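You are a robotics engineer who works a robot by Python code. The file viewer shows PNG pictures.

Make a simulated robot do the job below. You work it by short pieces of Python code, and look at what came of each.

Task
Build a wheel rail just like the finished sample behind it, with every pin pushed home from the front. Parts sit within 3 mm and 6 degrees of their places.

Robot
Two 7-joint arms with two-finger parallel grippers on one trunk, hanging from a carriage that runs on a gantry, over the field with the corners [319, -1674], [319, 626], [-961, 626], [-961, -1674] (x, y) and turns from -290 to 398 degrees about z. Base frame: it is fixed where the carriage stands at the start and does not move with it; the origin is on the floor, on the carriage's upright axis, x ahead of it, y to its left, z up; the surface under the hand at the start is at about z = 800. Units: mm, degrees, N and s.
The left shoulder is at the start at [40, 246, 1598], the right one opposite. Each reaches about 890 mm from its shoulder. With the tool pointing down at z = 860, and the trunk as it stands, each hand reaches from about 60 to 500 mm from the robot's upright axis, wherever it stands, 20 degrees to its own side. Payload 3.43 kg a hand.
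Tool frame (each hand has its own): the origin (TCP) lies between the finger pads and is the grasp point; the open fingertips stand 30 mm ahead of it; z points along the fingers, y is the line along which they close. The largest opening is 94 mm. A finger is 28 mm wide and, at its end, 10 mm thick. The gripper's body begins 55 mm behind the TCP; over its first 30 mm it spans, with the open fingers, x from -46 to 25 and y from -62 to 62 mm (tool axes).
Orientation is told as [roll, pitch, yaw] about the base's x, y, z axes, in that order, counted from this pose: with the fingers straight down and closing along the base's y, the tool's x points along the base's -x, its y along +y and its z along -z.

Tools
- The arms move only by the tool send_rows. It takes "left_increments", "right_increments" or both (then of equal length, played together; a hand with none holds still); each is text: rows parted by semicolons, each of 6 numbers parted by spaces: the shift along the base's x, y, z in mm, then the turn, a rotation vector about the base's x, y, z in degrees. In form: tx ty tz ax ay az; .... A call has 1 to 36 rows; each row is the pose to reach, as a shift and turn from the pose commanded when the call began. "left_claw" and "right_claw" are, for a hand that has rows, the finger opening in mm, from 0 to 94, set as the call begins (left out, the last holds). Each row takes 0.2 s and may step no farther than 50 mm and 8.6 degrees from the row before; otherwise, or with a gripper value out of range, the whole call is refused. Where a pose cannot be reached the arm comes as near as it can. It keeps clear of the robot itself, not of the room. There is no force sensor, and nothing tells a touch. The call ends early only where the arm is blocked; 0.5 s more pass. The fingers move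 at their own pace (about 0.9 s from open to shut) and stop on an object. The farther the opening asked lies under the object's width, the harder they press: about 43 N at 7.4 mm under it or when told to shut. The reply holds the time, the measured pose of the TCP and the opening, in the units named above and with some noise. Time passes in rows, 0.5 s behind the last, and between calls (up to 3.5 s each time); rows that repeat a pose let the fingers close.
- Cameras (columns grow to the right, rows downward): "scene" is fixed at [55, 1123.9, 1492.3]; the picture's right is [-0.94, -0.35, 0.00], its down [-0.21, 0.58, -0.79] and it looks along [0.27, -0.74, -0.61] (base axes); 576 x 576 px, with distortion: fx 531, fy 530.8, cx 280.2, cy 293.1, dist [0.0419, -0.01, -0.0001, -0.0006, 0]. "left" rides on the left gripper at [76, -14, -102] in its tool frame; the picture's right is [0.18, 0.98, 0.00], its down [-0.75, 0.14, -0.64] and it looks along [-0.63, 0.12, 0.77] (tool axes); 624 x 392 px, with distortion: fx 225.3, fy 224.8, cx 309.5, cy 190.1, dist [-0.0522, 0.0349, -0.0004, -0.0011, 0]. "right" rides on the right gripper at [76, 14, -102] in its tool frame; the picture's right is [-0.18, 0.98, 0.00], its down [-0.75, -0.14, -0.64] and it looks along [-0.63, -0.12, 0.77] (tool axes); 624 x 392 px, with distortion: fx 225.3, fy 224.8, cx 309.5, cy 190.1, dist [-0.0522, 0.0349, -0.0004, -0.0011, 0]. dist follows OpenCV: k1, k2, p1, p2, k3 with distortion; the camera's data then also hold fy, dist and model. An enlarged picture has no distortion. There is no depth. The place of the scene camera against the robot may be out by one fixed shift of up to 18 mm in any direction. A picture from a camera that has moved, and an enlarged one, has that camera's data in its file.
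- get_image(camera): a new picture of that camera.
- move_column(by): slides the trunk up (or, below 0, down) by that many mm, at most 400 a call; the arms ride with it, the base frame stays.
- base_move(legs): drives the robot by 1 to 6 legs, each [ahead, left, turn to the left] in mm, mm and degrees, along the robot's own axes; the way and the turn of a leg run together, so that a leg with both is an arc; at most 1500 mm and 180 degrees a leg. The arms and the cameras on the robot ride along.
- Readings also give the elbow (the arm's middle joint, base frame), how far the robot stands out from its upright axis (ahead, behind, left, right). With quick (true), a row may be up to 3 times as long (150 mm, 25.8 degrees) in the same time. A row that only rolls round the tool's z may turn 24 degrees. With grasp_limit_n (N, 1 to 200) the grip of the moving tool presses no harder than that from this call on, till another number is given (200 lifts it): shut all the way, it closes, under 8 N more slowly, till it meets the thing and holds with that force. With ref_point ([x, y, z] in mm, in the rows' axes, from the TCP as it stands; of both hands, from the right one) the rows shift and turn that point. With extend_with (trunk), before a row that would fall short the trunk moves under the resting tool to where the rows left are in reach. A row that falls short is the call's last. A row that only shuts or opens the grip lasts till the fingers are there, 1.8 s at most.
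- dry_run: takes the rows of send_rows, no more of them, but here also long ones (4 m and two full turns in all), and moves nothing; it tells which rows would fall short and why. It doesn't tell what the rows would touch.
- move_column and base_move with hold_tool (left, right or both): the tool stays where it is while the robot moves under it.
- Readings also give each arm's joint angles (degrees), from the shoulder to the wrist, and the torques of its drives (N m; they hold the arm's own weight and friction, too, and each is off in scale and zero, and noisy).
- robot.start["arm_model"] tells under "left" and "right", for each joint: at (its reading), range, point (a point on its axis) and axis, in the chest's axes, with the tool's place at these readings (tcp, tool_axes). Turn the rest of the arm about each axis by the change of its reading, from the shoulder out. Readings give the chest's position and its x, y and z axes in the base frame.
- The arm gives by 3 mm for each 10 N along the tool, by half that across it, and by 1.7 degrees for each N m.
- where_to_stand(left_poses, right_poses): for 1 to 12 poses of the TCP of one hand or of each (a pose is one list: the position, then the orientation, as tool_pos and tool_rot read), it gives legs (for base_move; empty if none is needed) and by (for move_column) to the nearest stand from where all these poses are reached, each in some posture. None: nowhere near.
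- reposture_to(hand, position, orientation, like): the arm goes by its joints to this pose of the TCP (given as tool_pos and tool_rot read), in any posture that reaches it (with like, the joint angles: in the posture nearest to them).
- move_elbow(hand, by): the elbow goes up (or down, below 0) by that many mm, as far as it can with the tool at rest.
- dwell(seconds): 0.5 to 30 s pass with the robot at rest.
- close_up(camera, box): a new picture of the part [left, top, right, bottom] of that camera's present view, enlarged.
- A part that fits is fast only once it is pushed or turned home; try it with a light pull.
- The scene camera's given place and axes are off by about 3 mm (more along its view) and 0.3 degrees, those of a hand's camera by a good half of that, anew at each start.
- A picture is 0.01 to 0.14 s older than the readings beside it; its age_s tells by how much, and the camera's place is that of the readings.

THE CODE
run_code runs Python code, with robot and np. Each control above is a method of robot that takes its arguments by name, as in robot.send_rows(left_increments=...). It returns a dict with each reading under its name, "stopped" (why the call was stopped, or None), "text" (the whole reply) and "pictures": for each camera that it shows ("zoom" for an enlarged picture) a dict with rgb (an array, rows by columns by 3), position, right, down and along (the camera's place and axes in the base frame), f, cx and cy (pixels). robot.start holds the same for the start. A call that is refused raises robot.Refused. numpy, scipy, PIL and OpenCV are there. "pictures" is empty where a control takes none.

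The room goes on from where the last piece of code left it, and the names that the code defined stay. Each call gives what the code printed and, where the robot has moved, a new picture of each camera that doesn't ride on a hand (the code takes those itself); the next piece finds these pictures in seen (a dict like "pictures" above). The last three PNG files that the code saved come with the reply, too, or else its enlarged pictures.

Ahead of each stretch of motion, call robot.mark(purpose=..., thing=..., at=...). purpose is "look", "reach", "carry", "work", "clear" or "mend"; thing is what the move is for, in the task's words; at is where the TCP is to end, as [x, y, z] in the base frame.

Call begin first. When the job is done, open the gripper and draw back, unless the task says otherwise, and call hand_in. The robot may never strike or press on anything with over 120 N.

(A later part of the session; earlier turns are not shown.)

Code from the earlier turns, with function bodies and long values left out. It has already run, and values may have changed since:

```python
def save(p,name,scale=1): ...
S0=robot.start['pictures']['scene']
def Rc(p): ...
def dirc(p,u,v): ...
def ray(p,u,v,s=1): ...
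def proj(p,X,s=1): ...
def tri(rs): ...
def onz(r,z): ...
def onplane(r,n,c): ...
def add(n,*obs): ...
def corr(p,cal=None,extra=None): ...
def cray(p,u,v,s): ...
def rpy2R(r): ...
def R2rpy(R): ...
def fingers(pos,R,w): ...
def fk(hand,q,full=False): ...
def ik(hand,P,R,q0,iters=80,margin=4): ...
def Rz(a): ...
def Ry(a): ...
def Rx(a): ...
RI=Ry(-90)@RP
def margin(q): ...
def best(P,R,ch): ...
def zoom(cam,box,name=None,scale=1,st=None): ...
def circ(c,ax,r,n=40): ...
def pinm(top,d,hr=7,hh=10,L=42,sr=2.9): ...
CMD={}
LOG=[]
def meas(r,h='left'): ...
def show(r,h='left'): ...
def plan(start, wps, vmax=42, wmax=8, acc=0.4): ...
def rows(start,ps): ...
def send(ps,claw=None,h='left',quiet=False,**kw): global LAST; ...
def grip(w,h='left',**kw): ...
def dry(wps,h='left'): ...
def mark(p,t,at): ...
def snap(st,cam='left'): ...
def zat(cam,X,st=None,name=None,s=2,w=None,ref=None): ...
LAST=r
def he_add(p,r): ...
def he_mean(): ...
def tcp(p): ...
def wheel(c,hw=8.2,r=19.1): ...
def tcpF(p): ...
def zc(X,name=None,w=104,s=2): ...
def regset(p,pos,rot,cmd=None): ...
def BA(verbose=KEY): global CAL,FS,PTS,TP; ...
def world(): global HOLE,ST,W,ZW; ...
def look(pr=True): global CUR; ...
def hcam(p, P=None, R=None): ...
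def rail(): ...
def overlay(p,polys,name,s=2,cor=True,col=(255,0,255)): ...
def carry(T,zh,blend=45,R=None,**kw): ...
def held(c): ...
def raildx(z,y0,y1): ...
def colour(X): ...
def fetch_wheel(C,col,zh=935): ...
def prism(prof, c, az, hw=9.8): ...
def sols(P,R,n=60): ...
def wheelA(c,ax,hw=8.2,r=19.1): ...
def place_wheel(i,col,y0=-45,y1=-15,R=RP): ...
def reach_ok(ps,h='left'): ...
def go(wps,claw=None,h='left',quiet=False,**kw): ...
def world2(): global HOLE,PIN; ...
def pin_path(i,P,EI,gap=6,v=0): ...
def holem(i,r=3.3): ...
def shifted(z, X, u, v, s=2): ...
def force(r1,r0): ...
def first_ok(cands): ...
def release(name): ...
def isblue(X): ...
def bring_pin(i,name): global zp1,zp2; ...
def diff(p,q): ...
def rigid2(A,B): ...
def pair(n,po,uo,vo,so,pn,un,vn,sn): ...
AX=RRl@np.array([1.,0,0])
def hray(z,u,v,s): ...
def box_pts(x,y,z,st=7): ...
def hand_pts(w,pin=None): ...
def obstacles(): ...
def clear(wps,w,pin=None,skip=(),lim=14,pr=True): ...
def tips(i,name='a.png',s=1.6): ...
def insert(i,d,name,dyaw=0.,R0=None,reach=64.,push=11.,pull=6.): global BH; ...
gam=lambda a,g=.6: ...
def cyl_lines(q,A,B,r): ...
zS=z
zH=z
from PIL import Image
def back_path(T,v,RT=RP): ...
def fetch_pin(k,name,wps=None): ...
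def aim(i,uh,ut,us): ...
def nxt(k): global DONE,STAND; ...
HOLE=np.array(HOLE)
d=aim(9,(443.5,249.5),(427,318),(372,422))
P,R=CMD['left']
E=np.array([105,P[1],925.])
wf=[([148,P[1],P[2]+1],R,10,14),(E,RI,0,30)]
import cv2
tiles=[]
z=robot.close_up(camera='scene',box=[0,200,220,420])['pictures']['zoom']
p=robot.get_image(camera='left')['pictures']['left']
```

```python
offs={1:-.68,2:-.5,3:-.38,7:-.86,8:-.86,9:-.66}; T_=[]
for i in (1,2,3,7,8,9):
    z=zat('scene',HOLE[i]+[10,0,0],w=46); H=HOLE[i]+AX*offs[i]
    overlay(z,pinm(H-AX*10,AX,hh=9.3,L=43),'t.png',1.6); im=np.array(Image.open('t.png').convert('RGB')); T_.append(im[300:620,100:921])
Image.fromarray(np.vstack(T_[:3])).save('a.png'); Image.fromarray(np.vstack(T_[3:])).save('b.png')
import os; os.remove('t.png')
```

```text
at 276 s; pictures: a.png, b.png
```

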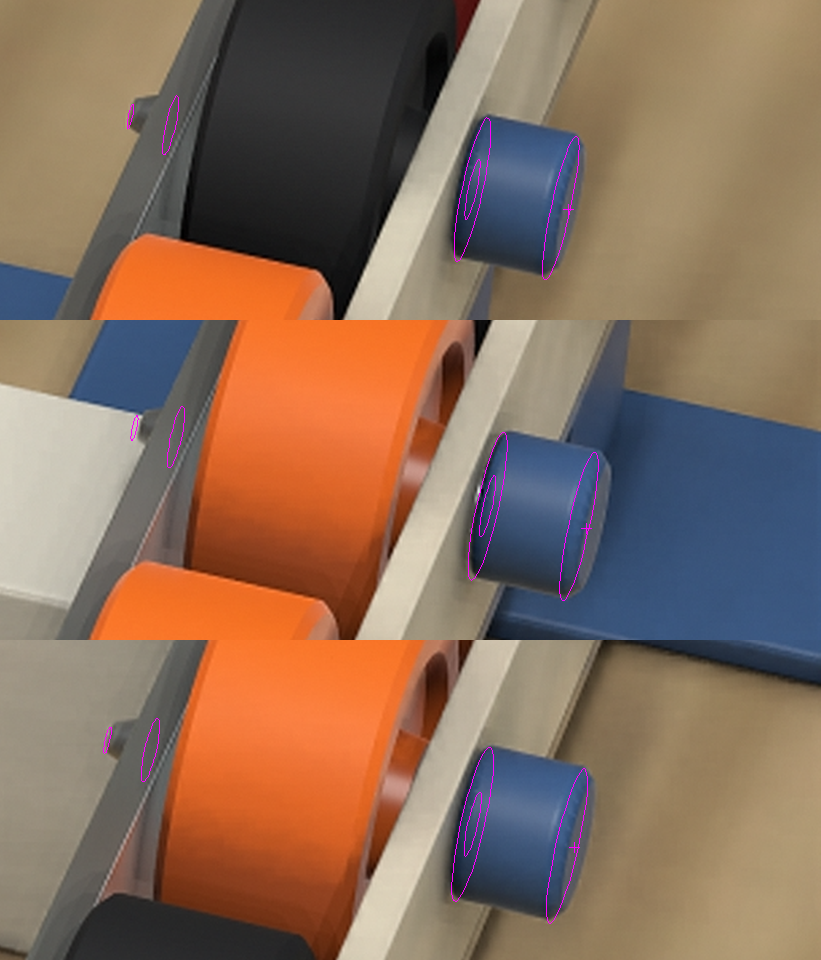

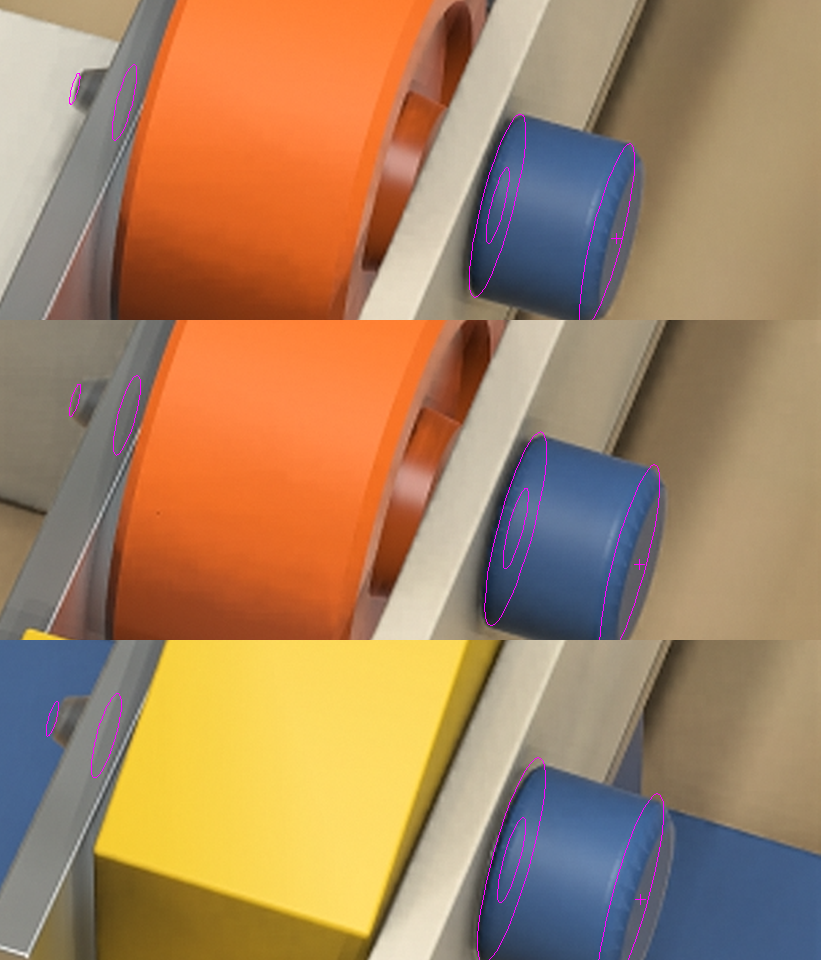

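```python
prev=None
for (c,r) in LOG:
    if 128<r['time']<173:
        e=np.array(r['left_tool_pos'])-c[0]
        print(r['time'],np.round(c[0],1),r['left_tool_pos'],np.round(e,1),r['left_width'],np.round(force(r,prev)[0],1) if prev else '')
    prev=r
for n in ('zJ','zJ2','zK','zK2','zS','zH','zq1','zq2'): print(n,globals()[n]['cam'],globals()[n]['set'],globals()[n]['rgb'].shape)
Image.fromarray(zS['rgb']).resize((1000,1000),Image.LANCZOS).save('a.png'); Image.fromarray(zH['rgb']).save('b.png')
```

```text
128.7 [183.5 275.2 870.6] [179.1, 274.6, 873.3] [-4.4 -0.6  2.7] 12.7 [ 5.9  0.  -1.3]
129.3 [175.5 275.2 870.6] [179.0, 274.6, 873.4] [ 3.5 -0.6  2.8] 12.7 [-12.3   1.5   4.8]
130.1 [171.5 275.2 870.6] [177.6, 274.4, 872.6] [ 6.1 -0.8  2. ] 12.7 [-3.2 -0.6 -1.5]
131.0 [171.5 275.2 870.6] [171.3, 275.7, 871.1] [-0.2  0.5  0.5] 26.7 [ 7.1 -0.7 -1. ]
135.1 [434.  265.5 876.2] [434.7, 266.0, 878.6] [0.7 0.5 2.4] 26.7 [14.7 -0.1 13. ]
136.1 [434.  265.5 876.2] [435.7, 266.0, 880.4] [1.7 0.5 4.2] 12.3 [-2.3  0.5 -0. ]
140.6 [137.4 323.6 870.5] [138.3, 323.6, 874.3] [ 0.9 -0.   3.8] 12.3 [-34.8   8.9  13.6]
142.1 [163.1 320.1 869.4] [162.6, 320.2, 872.8] [-0.5  0.1  3.4] 12.3 [ 4.8 -0.8 -0.4]
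143.3 [187.3 320.3 869.4] [181.5, 322.1, 872.4] [-5.8  1.8  3. ] 12.3 [10.3 -2.2 -6. ]
144.2 [174.8 320.2 869.4] [180.6, 321.2, 873.7] [5.8 1.  4.3] 12.3 [-17.5   0.9   4.9]
145.1 [191.8 320.3 869.4] [181.4, 320.5, 872.6] [-10.4   0.2   3.2] 12.3 [21.9 -1.6 -9.7]
146.0 [175.8 320.2 869.4] [181.4, 320.8, 873.5] [5.6 0.6 4.1] 12.3 [-21.4   2.   12.9]
146.9 [175.8 320.2 869.4] [176.4, 320.1, 871.0] [ 0.6 -0.1  1.6] 22.5 [ 6.7  0.6 -4.2]
152.8 [417.3 348.1 865.4] [417.4, 346.5, 867.5] [ 0.1 -1.6  2.1] 22.5 [19.8  3.3  7.9]
153.8 [417.6 348.9 844.9] [419.0, 349.0, 847.8] [1.4 0.1 2.9] 22.5 [ 2.8  1.  -2.6]
154.5 [417.6 348.9 844.9] [419.0, 349.1, 847.8] [1.4 0.2 2.9] 12.7 [-0.6 -0.4  0.4]
157.8 [151.1 370.  893.6] [151.0, 370.8, 896.6] [-0.1  0.8  3. ] 12.6 [-25.5  13.8  19.2]
159.0 [173.6 369.5 891.4] [171.9, 369.6, 894.0] [-1.7  0.1  2.6] 12.6 [ 8.2 -2.9 -5.4]
160.4 [199.3 369.8 891.4] [183.0, 368.6, 893.4] [-16.3  -1.2   2. ] 12.8 [23.9 -2.8 -7.5]
161.4 [183.3 369.6 891.4] [184.0, 369.9, 891.9] [0.7 0.3 0.5] 12.6 [-28.6   4.4  12.6]
162.1 [183.3 369.6 891.4] [182.3, 369.4, 893.4] [-1.  -0.2  2. ] 20.6 [ 0.1  0.5 -1.9]
163.3 [175.  370.1 891. ] [174.1, 369.8, 893.1] [-0.9 -0.3  2.1] 20.6 [ 0.1 -6.  -2.6]
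164.6 [175.  370.1 891. ] [174.1, 369.7, 893.1] [-0.9 -0.4  2.1] 0.0 [-0.6  0.3  1.4]
165.9 [193.  370.1 891. ] [189.0, 370.2, 893.0] [-4.   0.1  2. ] 0.0 [10.  -2.4 -2.1]
166.6 [199.  370.1 891. ] [189.2, 371.4, 890.6] [-9.8  1.3 -0.4] 0.0 [ 9.3 -1.3 -3.3]
167.3 [186.  370.1 891. ] [185.9, 369.8, 892.5] [-0.1 -0.3  1.5] 0.0 [-20.5   3.5   7.6]
168.3 [186.  370.1 891. ] [185.9, 369.9, 892.5] [-0.1 -0.2  1.5] 22.1 [ 1.5 -0.5 -2. ]
169.1 [196.  370.1 891.3] [196.0, 368.8, 894.5] [ 0.  -1.3  3.2] 22.1 [ 2.4 -0.7 -2.2]
169.9 [196.  370.1 891.3] [196.0, 368.7, 894.5] [ 0.  -1.4  3.2] 12.6 [-1.   0.2  1.1]
170.6 [190.  370.1 891.3] [194.4, 370.1, 894.7] [4.4 0.  3.4] 12.5 [-10.3   1.3   5.3]
171.3 [190.  370.1 891.3] [190.3, 369.3, 892.9] [ 0.3 -0.8  1.6] 26.7 [10.3 -1.1 -5.8]
zJ scene S (576, 576, 3)
zJ2 left L43 (388, 624, 3)
zK scene S (576, 576, 3)
zK2 left L44 (388, 624, 3)
zS scene S (576, 576, 3)
zH left L44 (388, 624, 3)
zq1 left L41 (388, 624, 3)
zq2 scene S (576, 576, 3)
at 276 s; pictures: a.png, b.png
```

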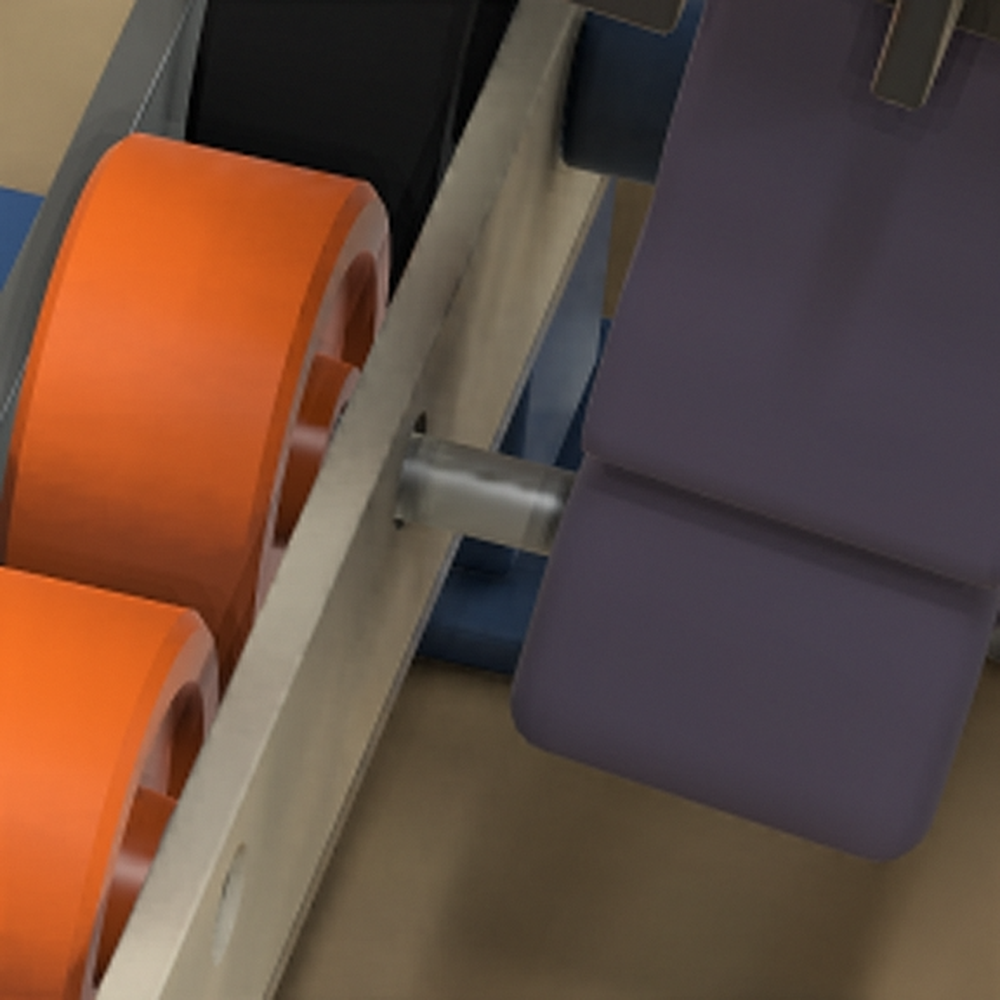

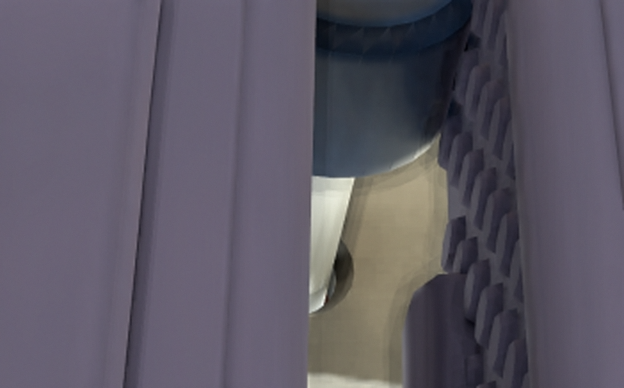

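```python
R2=Rz(.5)@RI; G=np.array([181.3,370.1,870.1])
wp=[([118,440,905],RI,45),([150,G[1]-.2,G[2]+1],R2,14,30),(G,R2,0,10)]
c=clear(wp,30,lim=12); ok=reach_ok(plan(CMD['left'],wp)); print(ok)
print(clear(wp[:2],30,lim=25))
assert ok[0]
mark('reach','pin 2',G+[-1,0,2.5]); go(wp,claw=30); look()
z=zat('scene',HOLE[2]+[-4,0,0],w=46); overlay(z,[[held([0,0,30])]],'a.png',1.5)
z=zc(HOLE[2]-[6,0,0],w=110); overlay(z,[[HOLE[2]-AX*11],[held([0,0,22])]],'b.png',1.5)
```

```text
rows 15 near: {'board': (8.4, 15.0), 'rail': (0.0, 14.8), 'wheels': (2.1, 15.0), 'head2': (7.8, 15.0)}
(True, 'every row is in reach')
rows 12 near: {'table': (24.0, 12.0), 'feet': (24.8, 12.0), 'head2': (22.5, 12.0)}
{'table': (24.0, 12.0), 'feet': (24.8, 12.0), 'head2': (22.5, 12.0)}
t=279.9 left P=[181.6 369.8 873.7] rot=[-90.4, -0.1, 90.5] w=30.6 q=[-38.2, -9.5, 6.7, 78.2, -16.5, 49.3, 73.9] chest=[-70.9, 173.8, 1450.0] stopped=None | err=[ 0.3 -0.3  3.6] [ 0.1 -0.4 -0. ]
L60 TCP [181.13 369.98 873.72] rpy [-90.38  -0.13  90.57] minus cmd [-0.17 -0.12  3.62] [ 0.13 -0.38  0.07] w 30.6
at 280 s; pictures: scene, a.png, b.png
```

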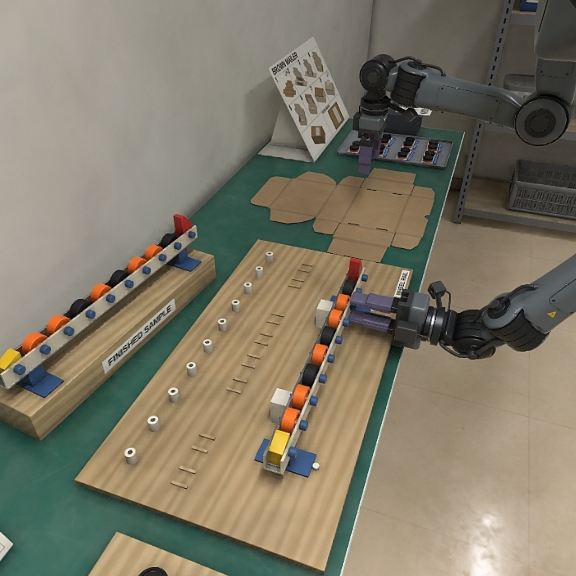

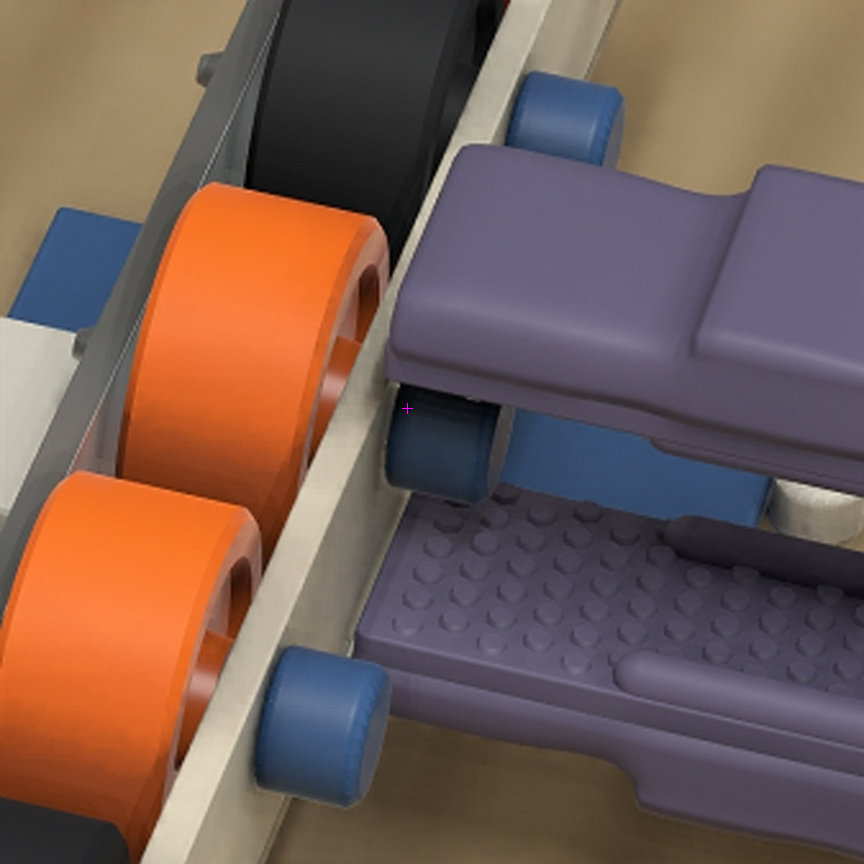

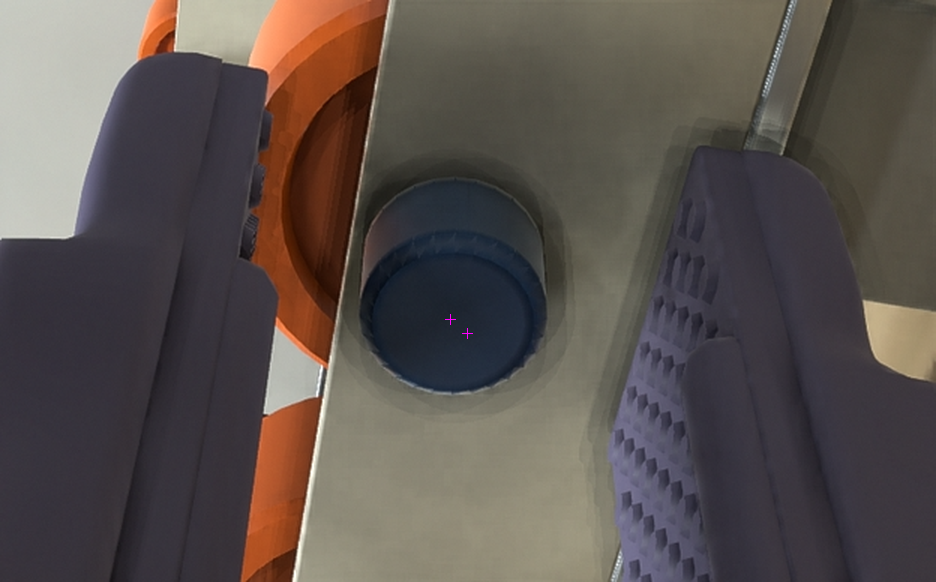

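```python
z=zat('scene',HOLE[2]+[-4,0,0],w=46); cam=corr(z)
for gap in (0,1,2,3):
    X=HOLE[2]-AX*(.5+gap)+np.array([-AX[1],AX[0],0])*13.5
    print(gap,np.round(proj(cam,np.array([X+[0,0,15.3],X-[0,0,15.3]]))*1.5))
z=zat('scene',HOLE[2]+[-1,13,-3],w=26); overlay(z,[[HOLE[2]-AX*.5+[0,y,zz] for y in(5,22)] for zz in(8,-15.3)]+[[HOLE[2]-AX*.5+[0,13.5,zz] for zz in(16,-16)]],'a.png',1.5)
```

```text
0 [[372. 376.]
 [347. 619.]]
1 [[382. 378.]
 [357. 621.]]
2 [[392. 380.]
 [367. 624.]]
3 [[402. 382.]
 [377. 626.]]
at 280 s; pictures: a.png
```

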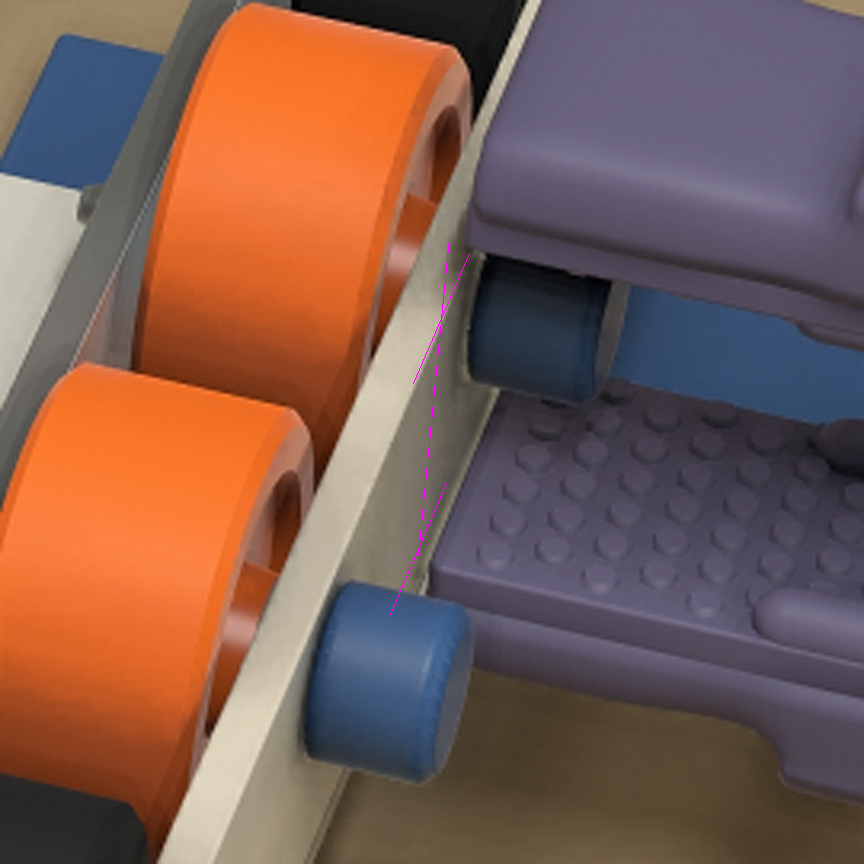

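```python
P,R=CMD['left']; mark('work','pin 2',P+[1.4,0,2.5])
r1=grip(0,grasp_limit_n=200,quiet=True); print(r1['left_width'])
def cmp(name):
    z=zat('scene',HOLE[2]+[26,0,0],w=50); overlay(z,sum([pinm(HOLE[j]-AX*10,AX,hh=9.3,L=43)[-2:] for j in (1,2,3)],[]),name,1.7)
go([(P+AX*12,R,0,6)],quiet=True); print('push',np.array(LAST['left_tool_pos'])-CMD['left'][0],force(LAST,r1)[0]); cmp('a.png')
go([(P-AX*5,R,0,9)],quiet=True); print('pull',np.array(LAST['left_tool_pos'])-CMD['left'][0],force(LAST,r1)[0]); cmp('b.png')
```

```text
12.3
push [-11.2  -0.1   1.2] [16.98 -0.23 -7.92]
pull [5.1  0.04 2.7 ] [-5.38 -1.44  2.21]
at 283 s; pictures: scene, a.png, b.png
```

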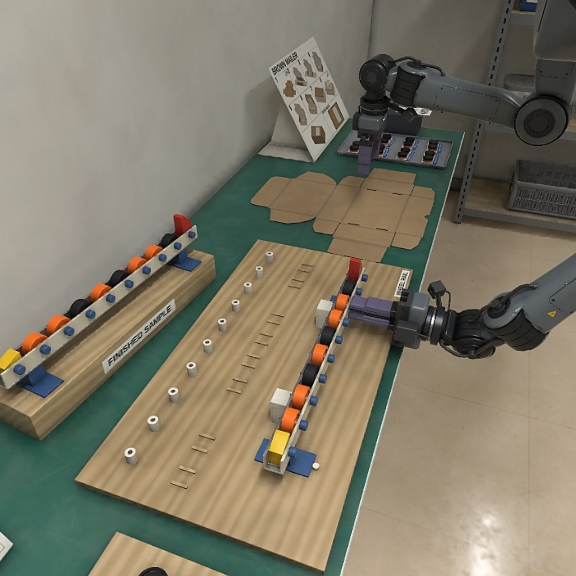

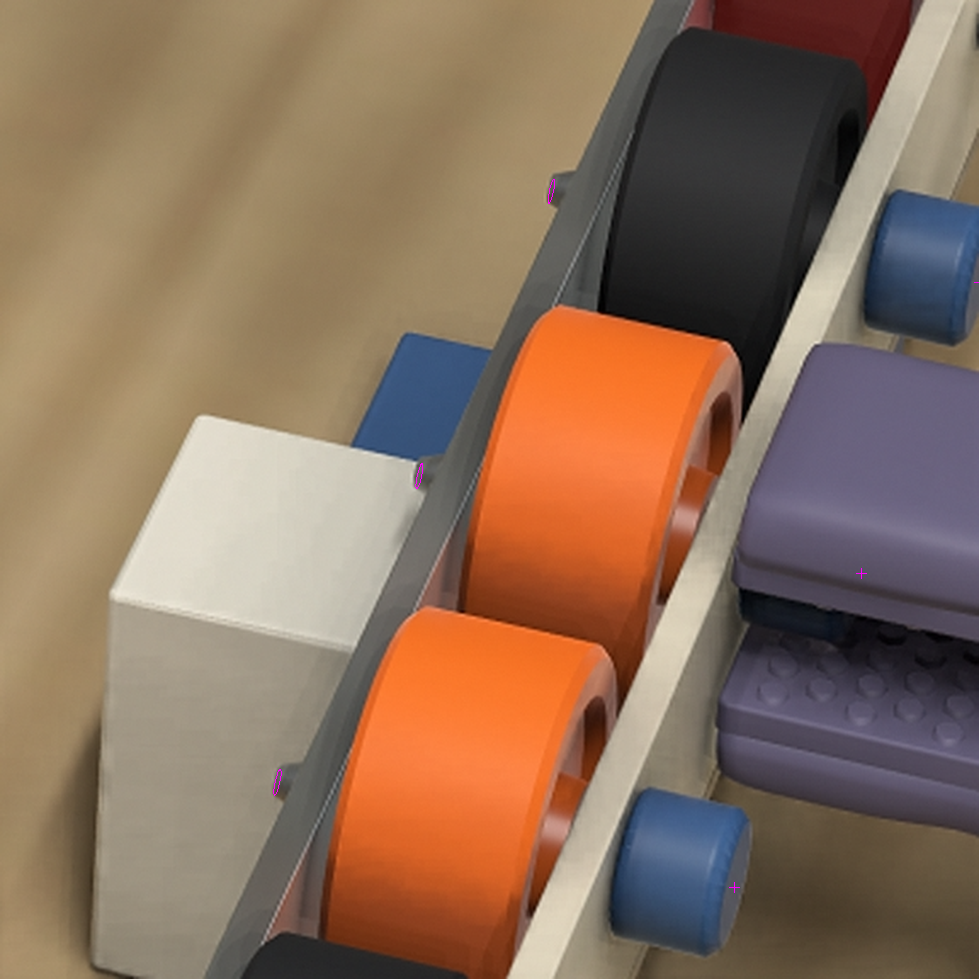

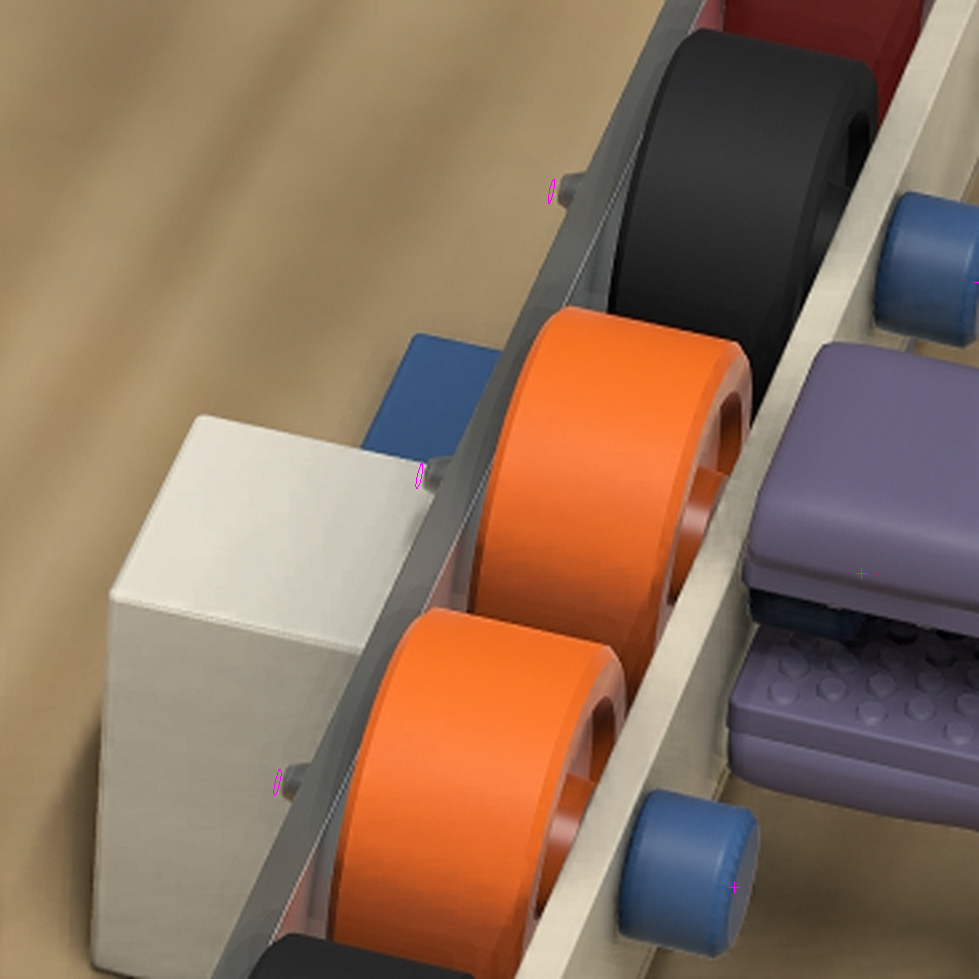

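```python
P,R=CMD['left']; E=np.array([112,P[1]+8,925.])
wf=[([150,P[1],P[2]+1],R,10,14),(E,R,0,30)]
clear(wf,36,lim=12); assert reach_ok(plan(CMD['left'],wf))[0]
mark('clear','pin 2',E); grip(36,quiet=True); go(wf)
T_=[]
for i in (1,2,3):
    z=zat('scene',HOLE[i]+[10,0,0],w=46); H=HOLE[i]+AX*-.6
    overlay(z,pinm(H-AX*10,AX,hh=9.3,L=43),'t.png',1.6); T_.append(np.array(Image.open('t.png').convert('RGB'))[300:620,100:921])
os.remove('t.png'); Image.fromarray(np.vstack(T_)).save('a.png')
z=robot.close_up(camera='scene',box=[190,245,430,485])['pictures']['zoom']; Image.fromarray(z['rgb']).resize((1100,1100),Image.LANCZOS).save('b.png')
p=robot.get_image(camera='scene')['pictures']['scene']; Image.fromarray(np.hstack([S0['rgb'],p['rgb']])).save('c.png')
```

```text
rows 6 near: {'board': (10.3, 0.8), 'rail': (8.2, 0.8), 'head2': (11.0, 0.8)}
t=285.2 left P=[111.6 379.3 927.5] rot=[-90.1, -0.2, 90.2] w=36.4 q=[-53.3, -8.7, 4.5, 92.9, -15.0, 49.7, 76.7] chest=[-71.0, 174.1, 1449.6] stopped=None | err=[-0.4   1.24  2.5 ] [ 0.2 -0.1 -0.3]
at 285 s; pictures: scene, a.png, b.png, c.png
```

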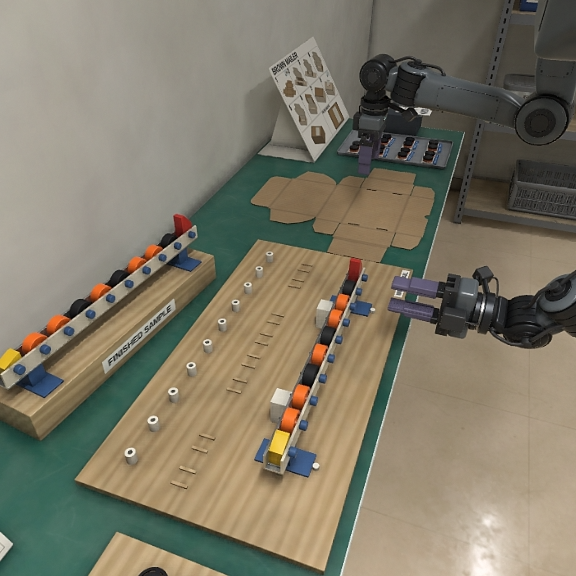

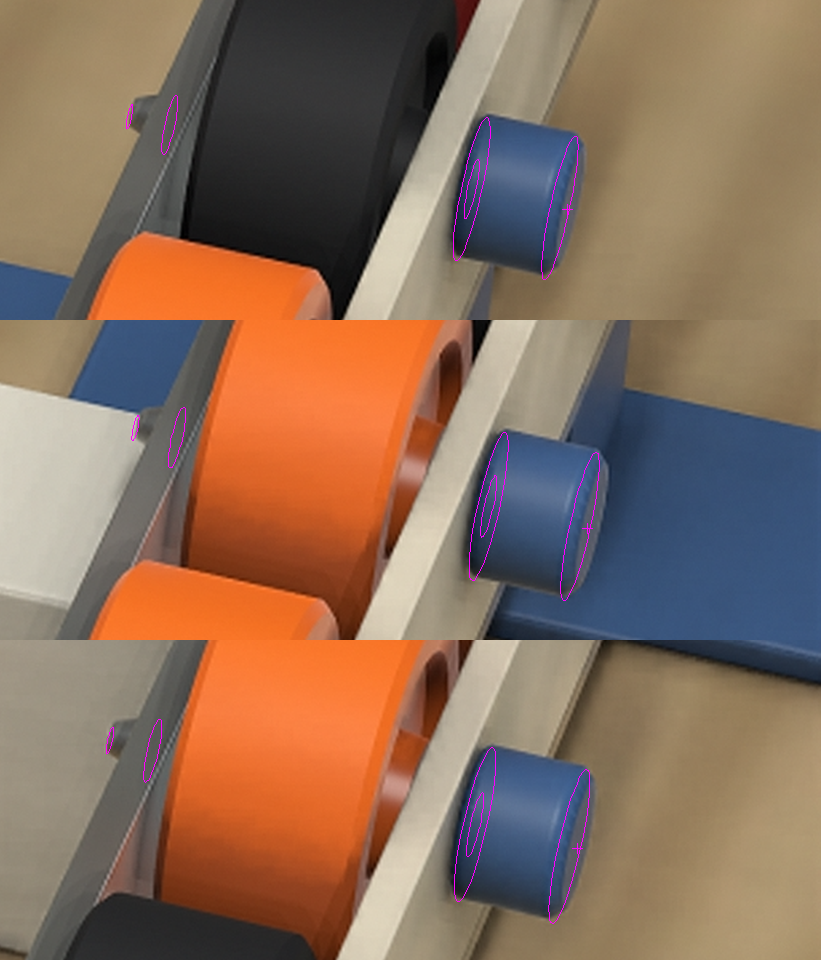

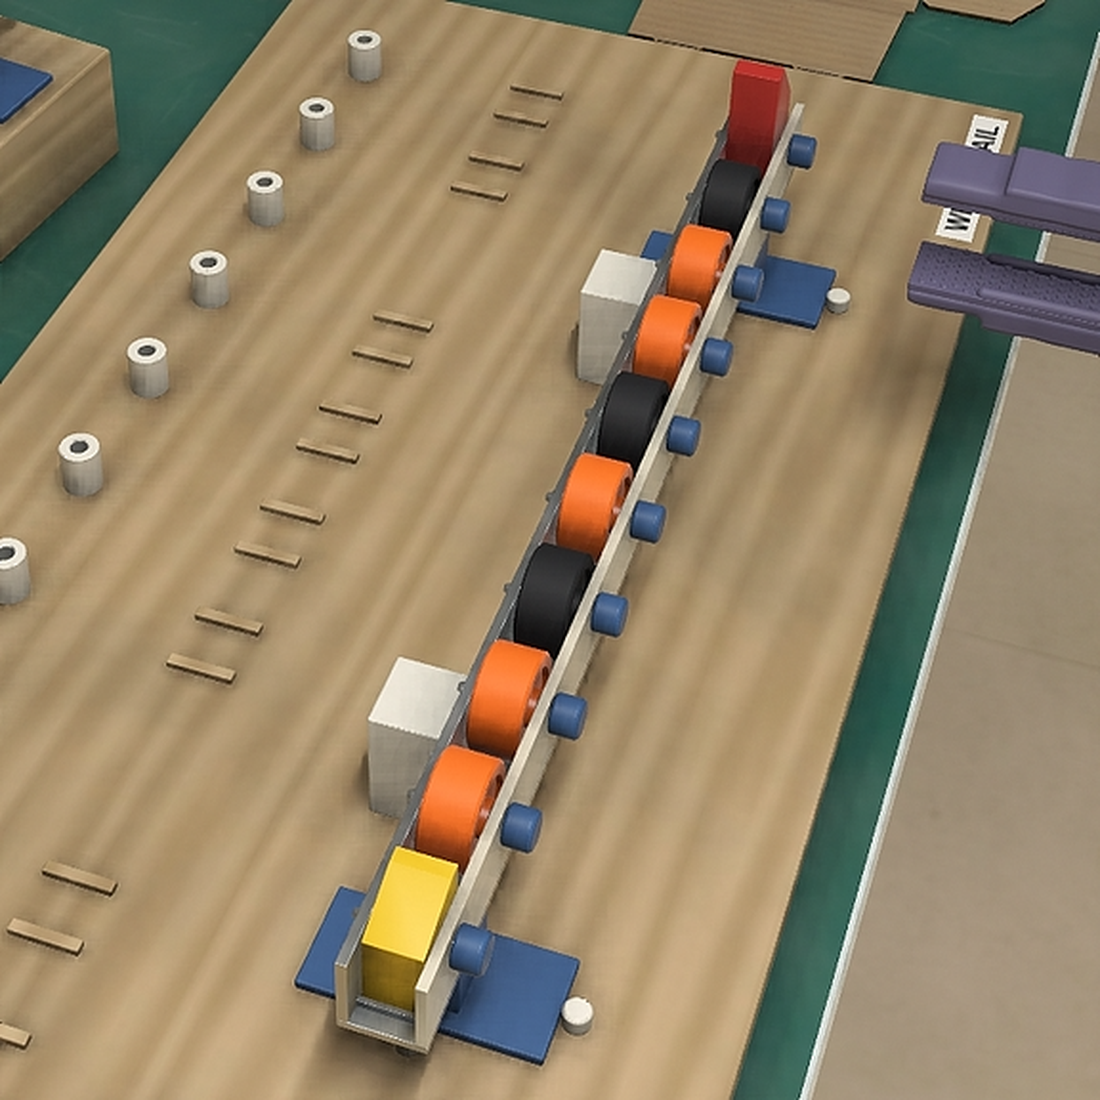

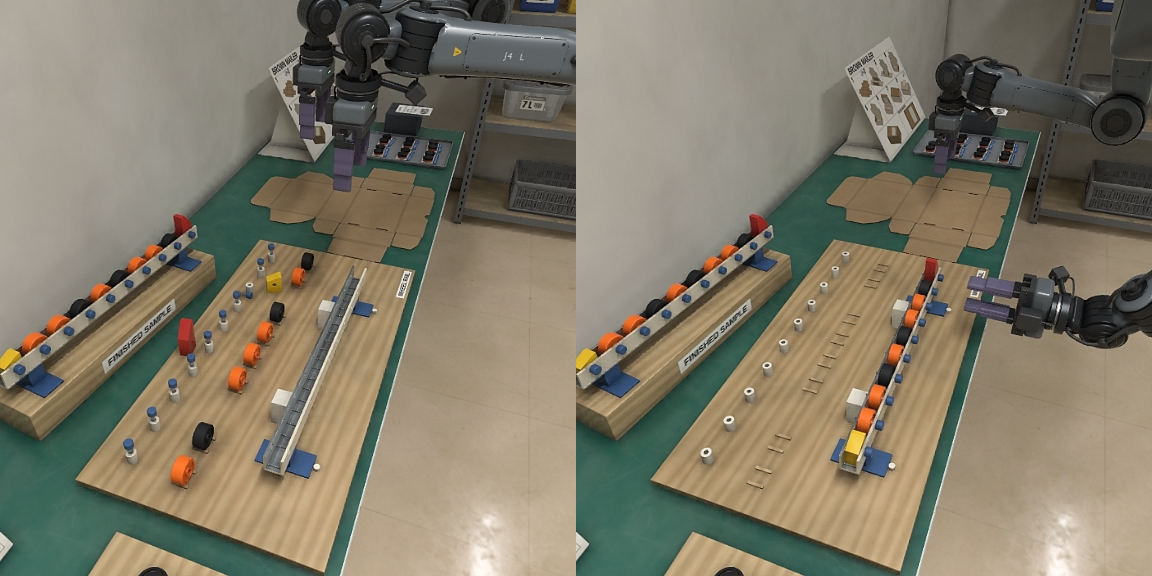

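Request:
hand_in()

```text
Handed in.
```

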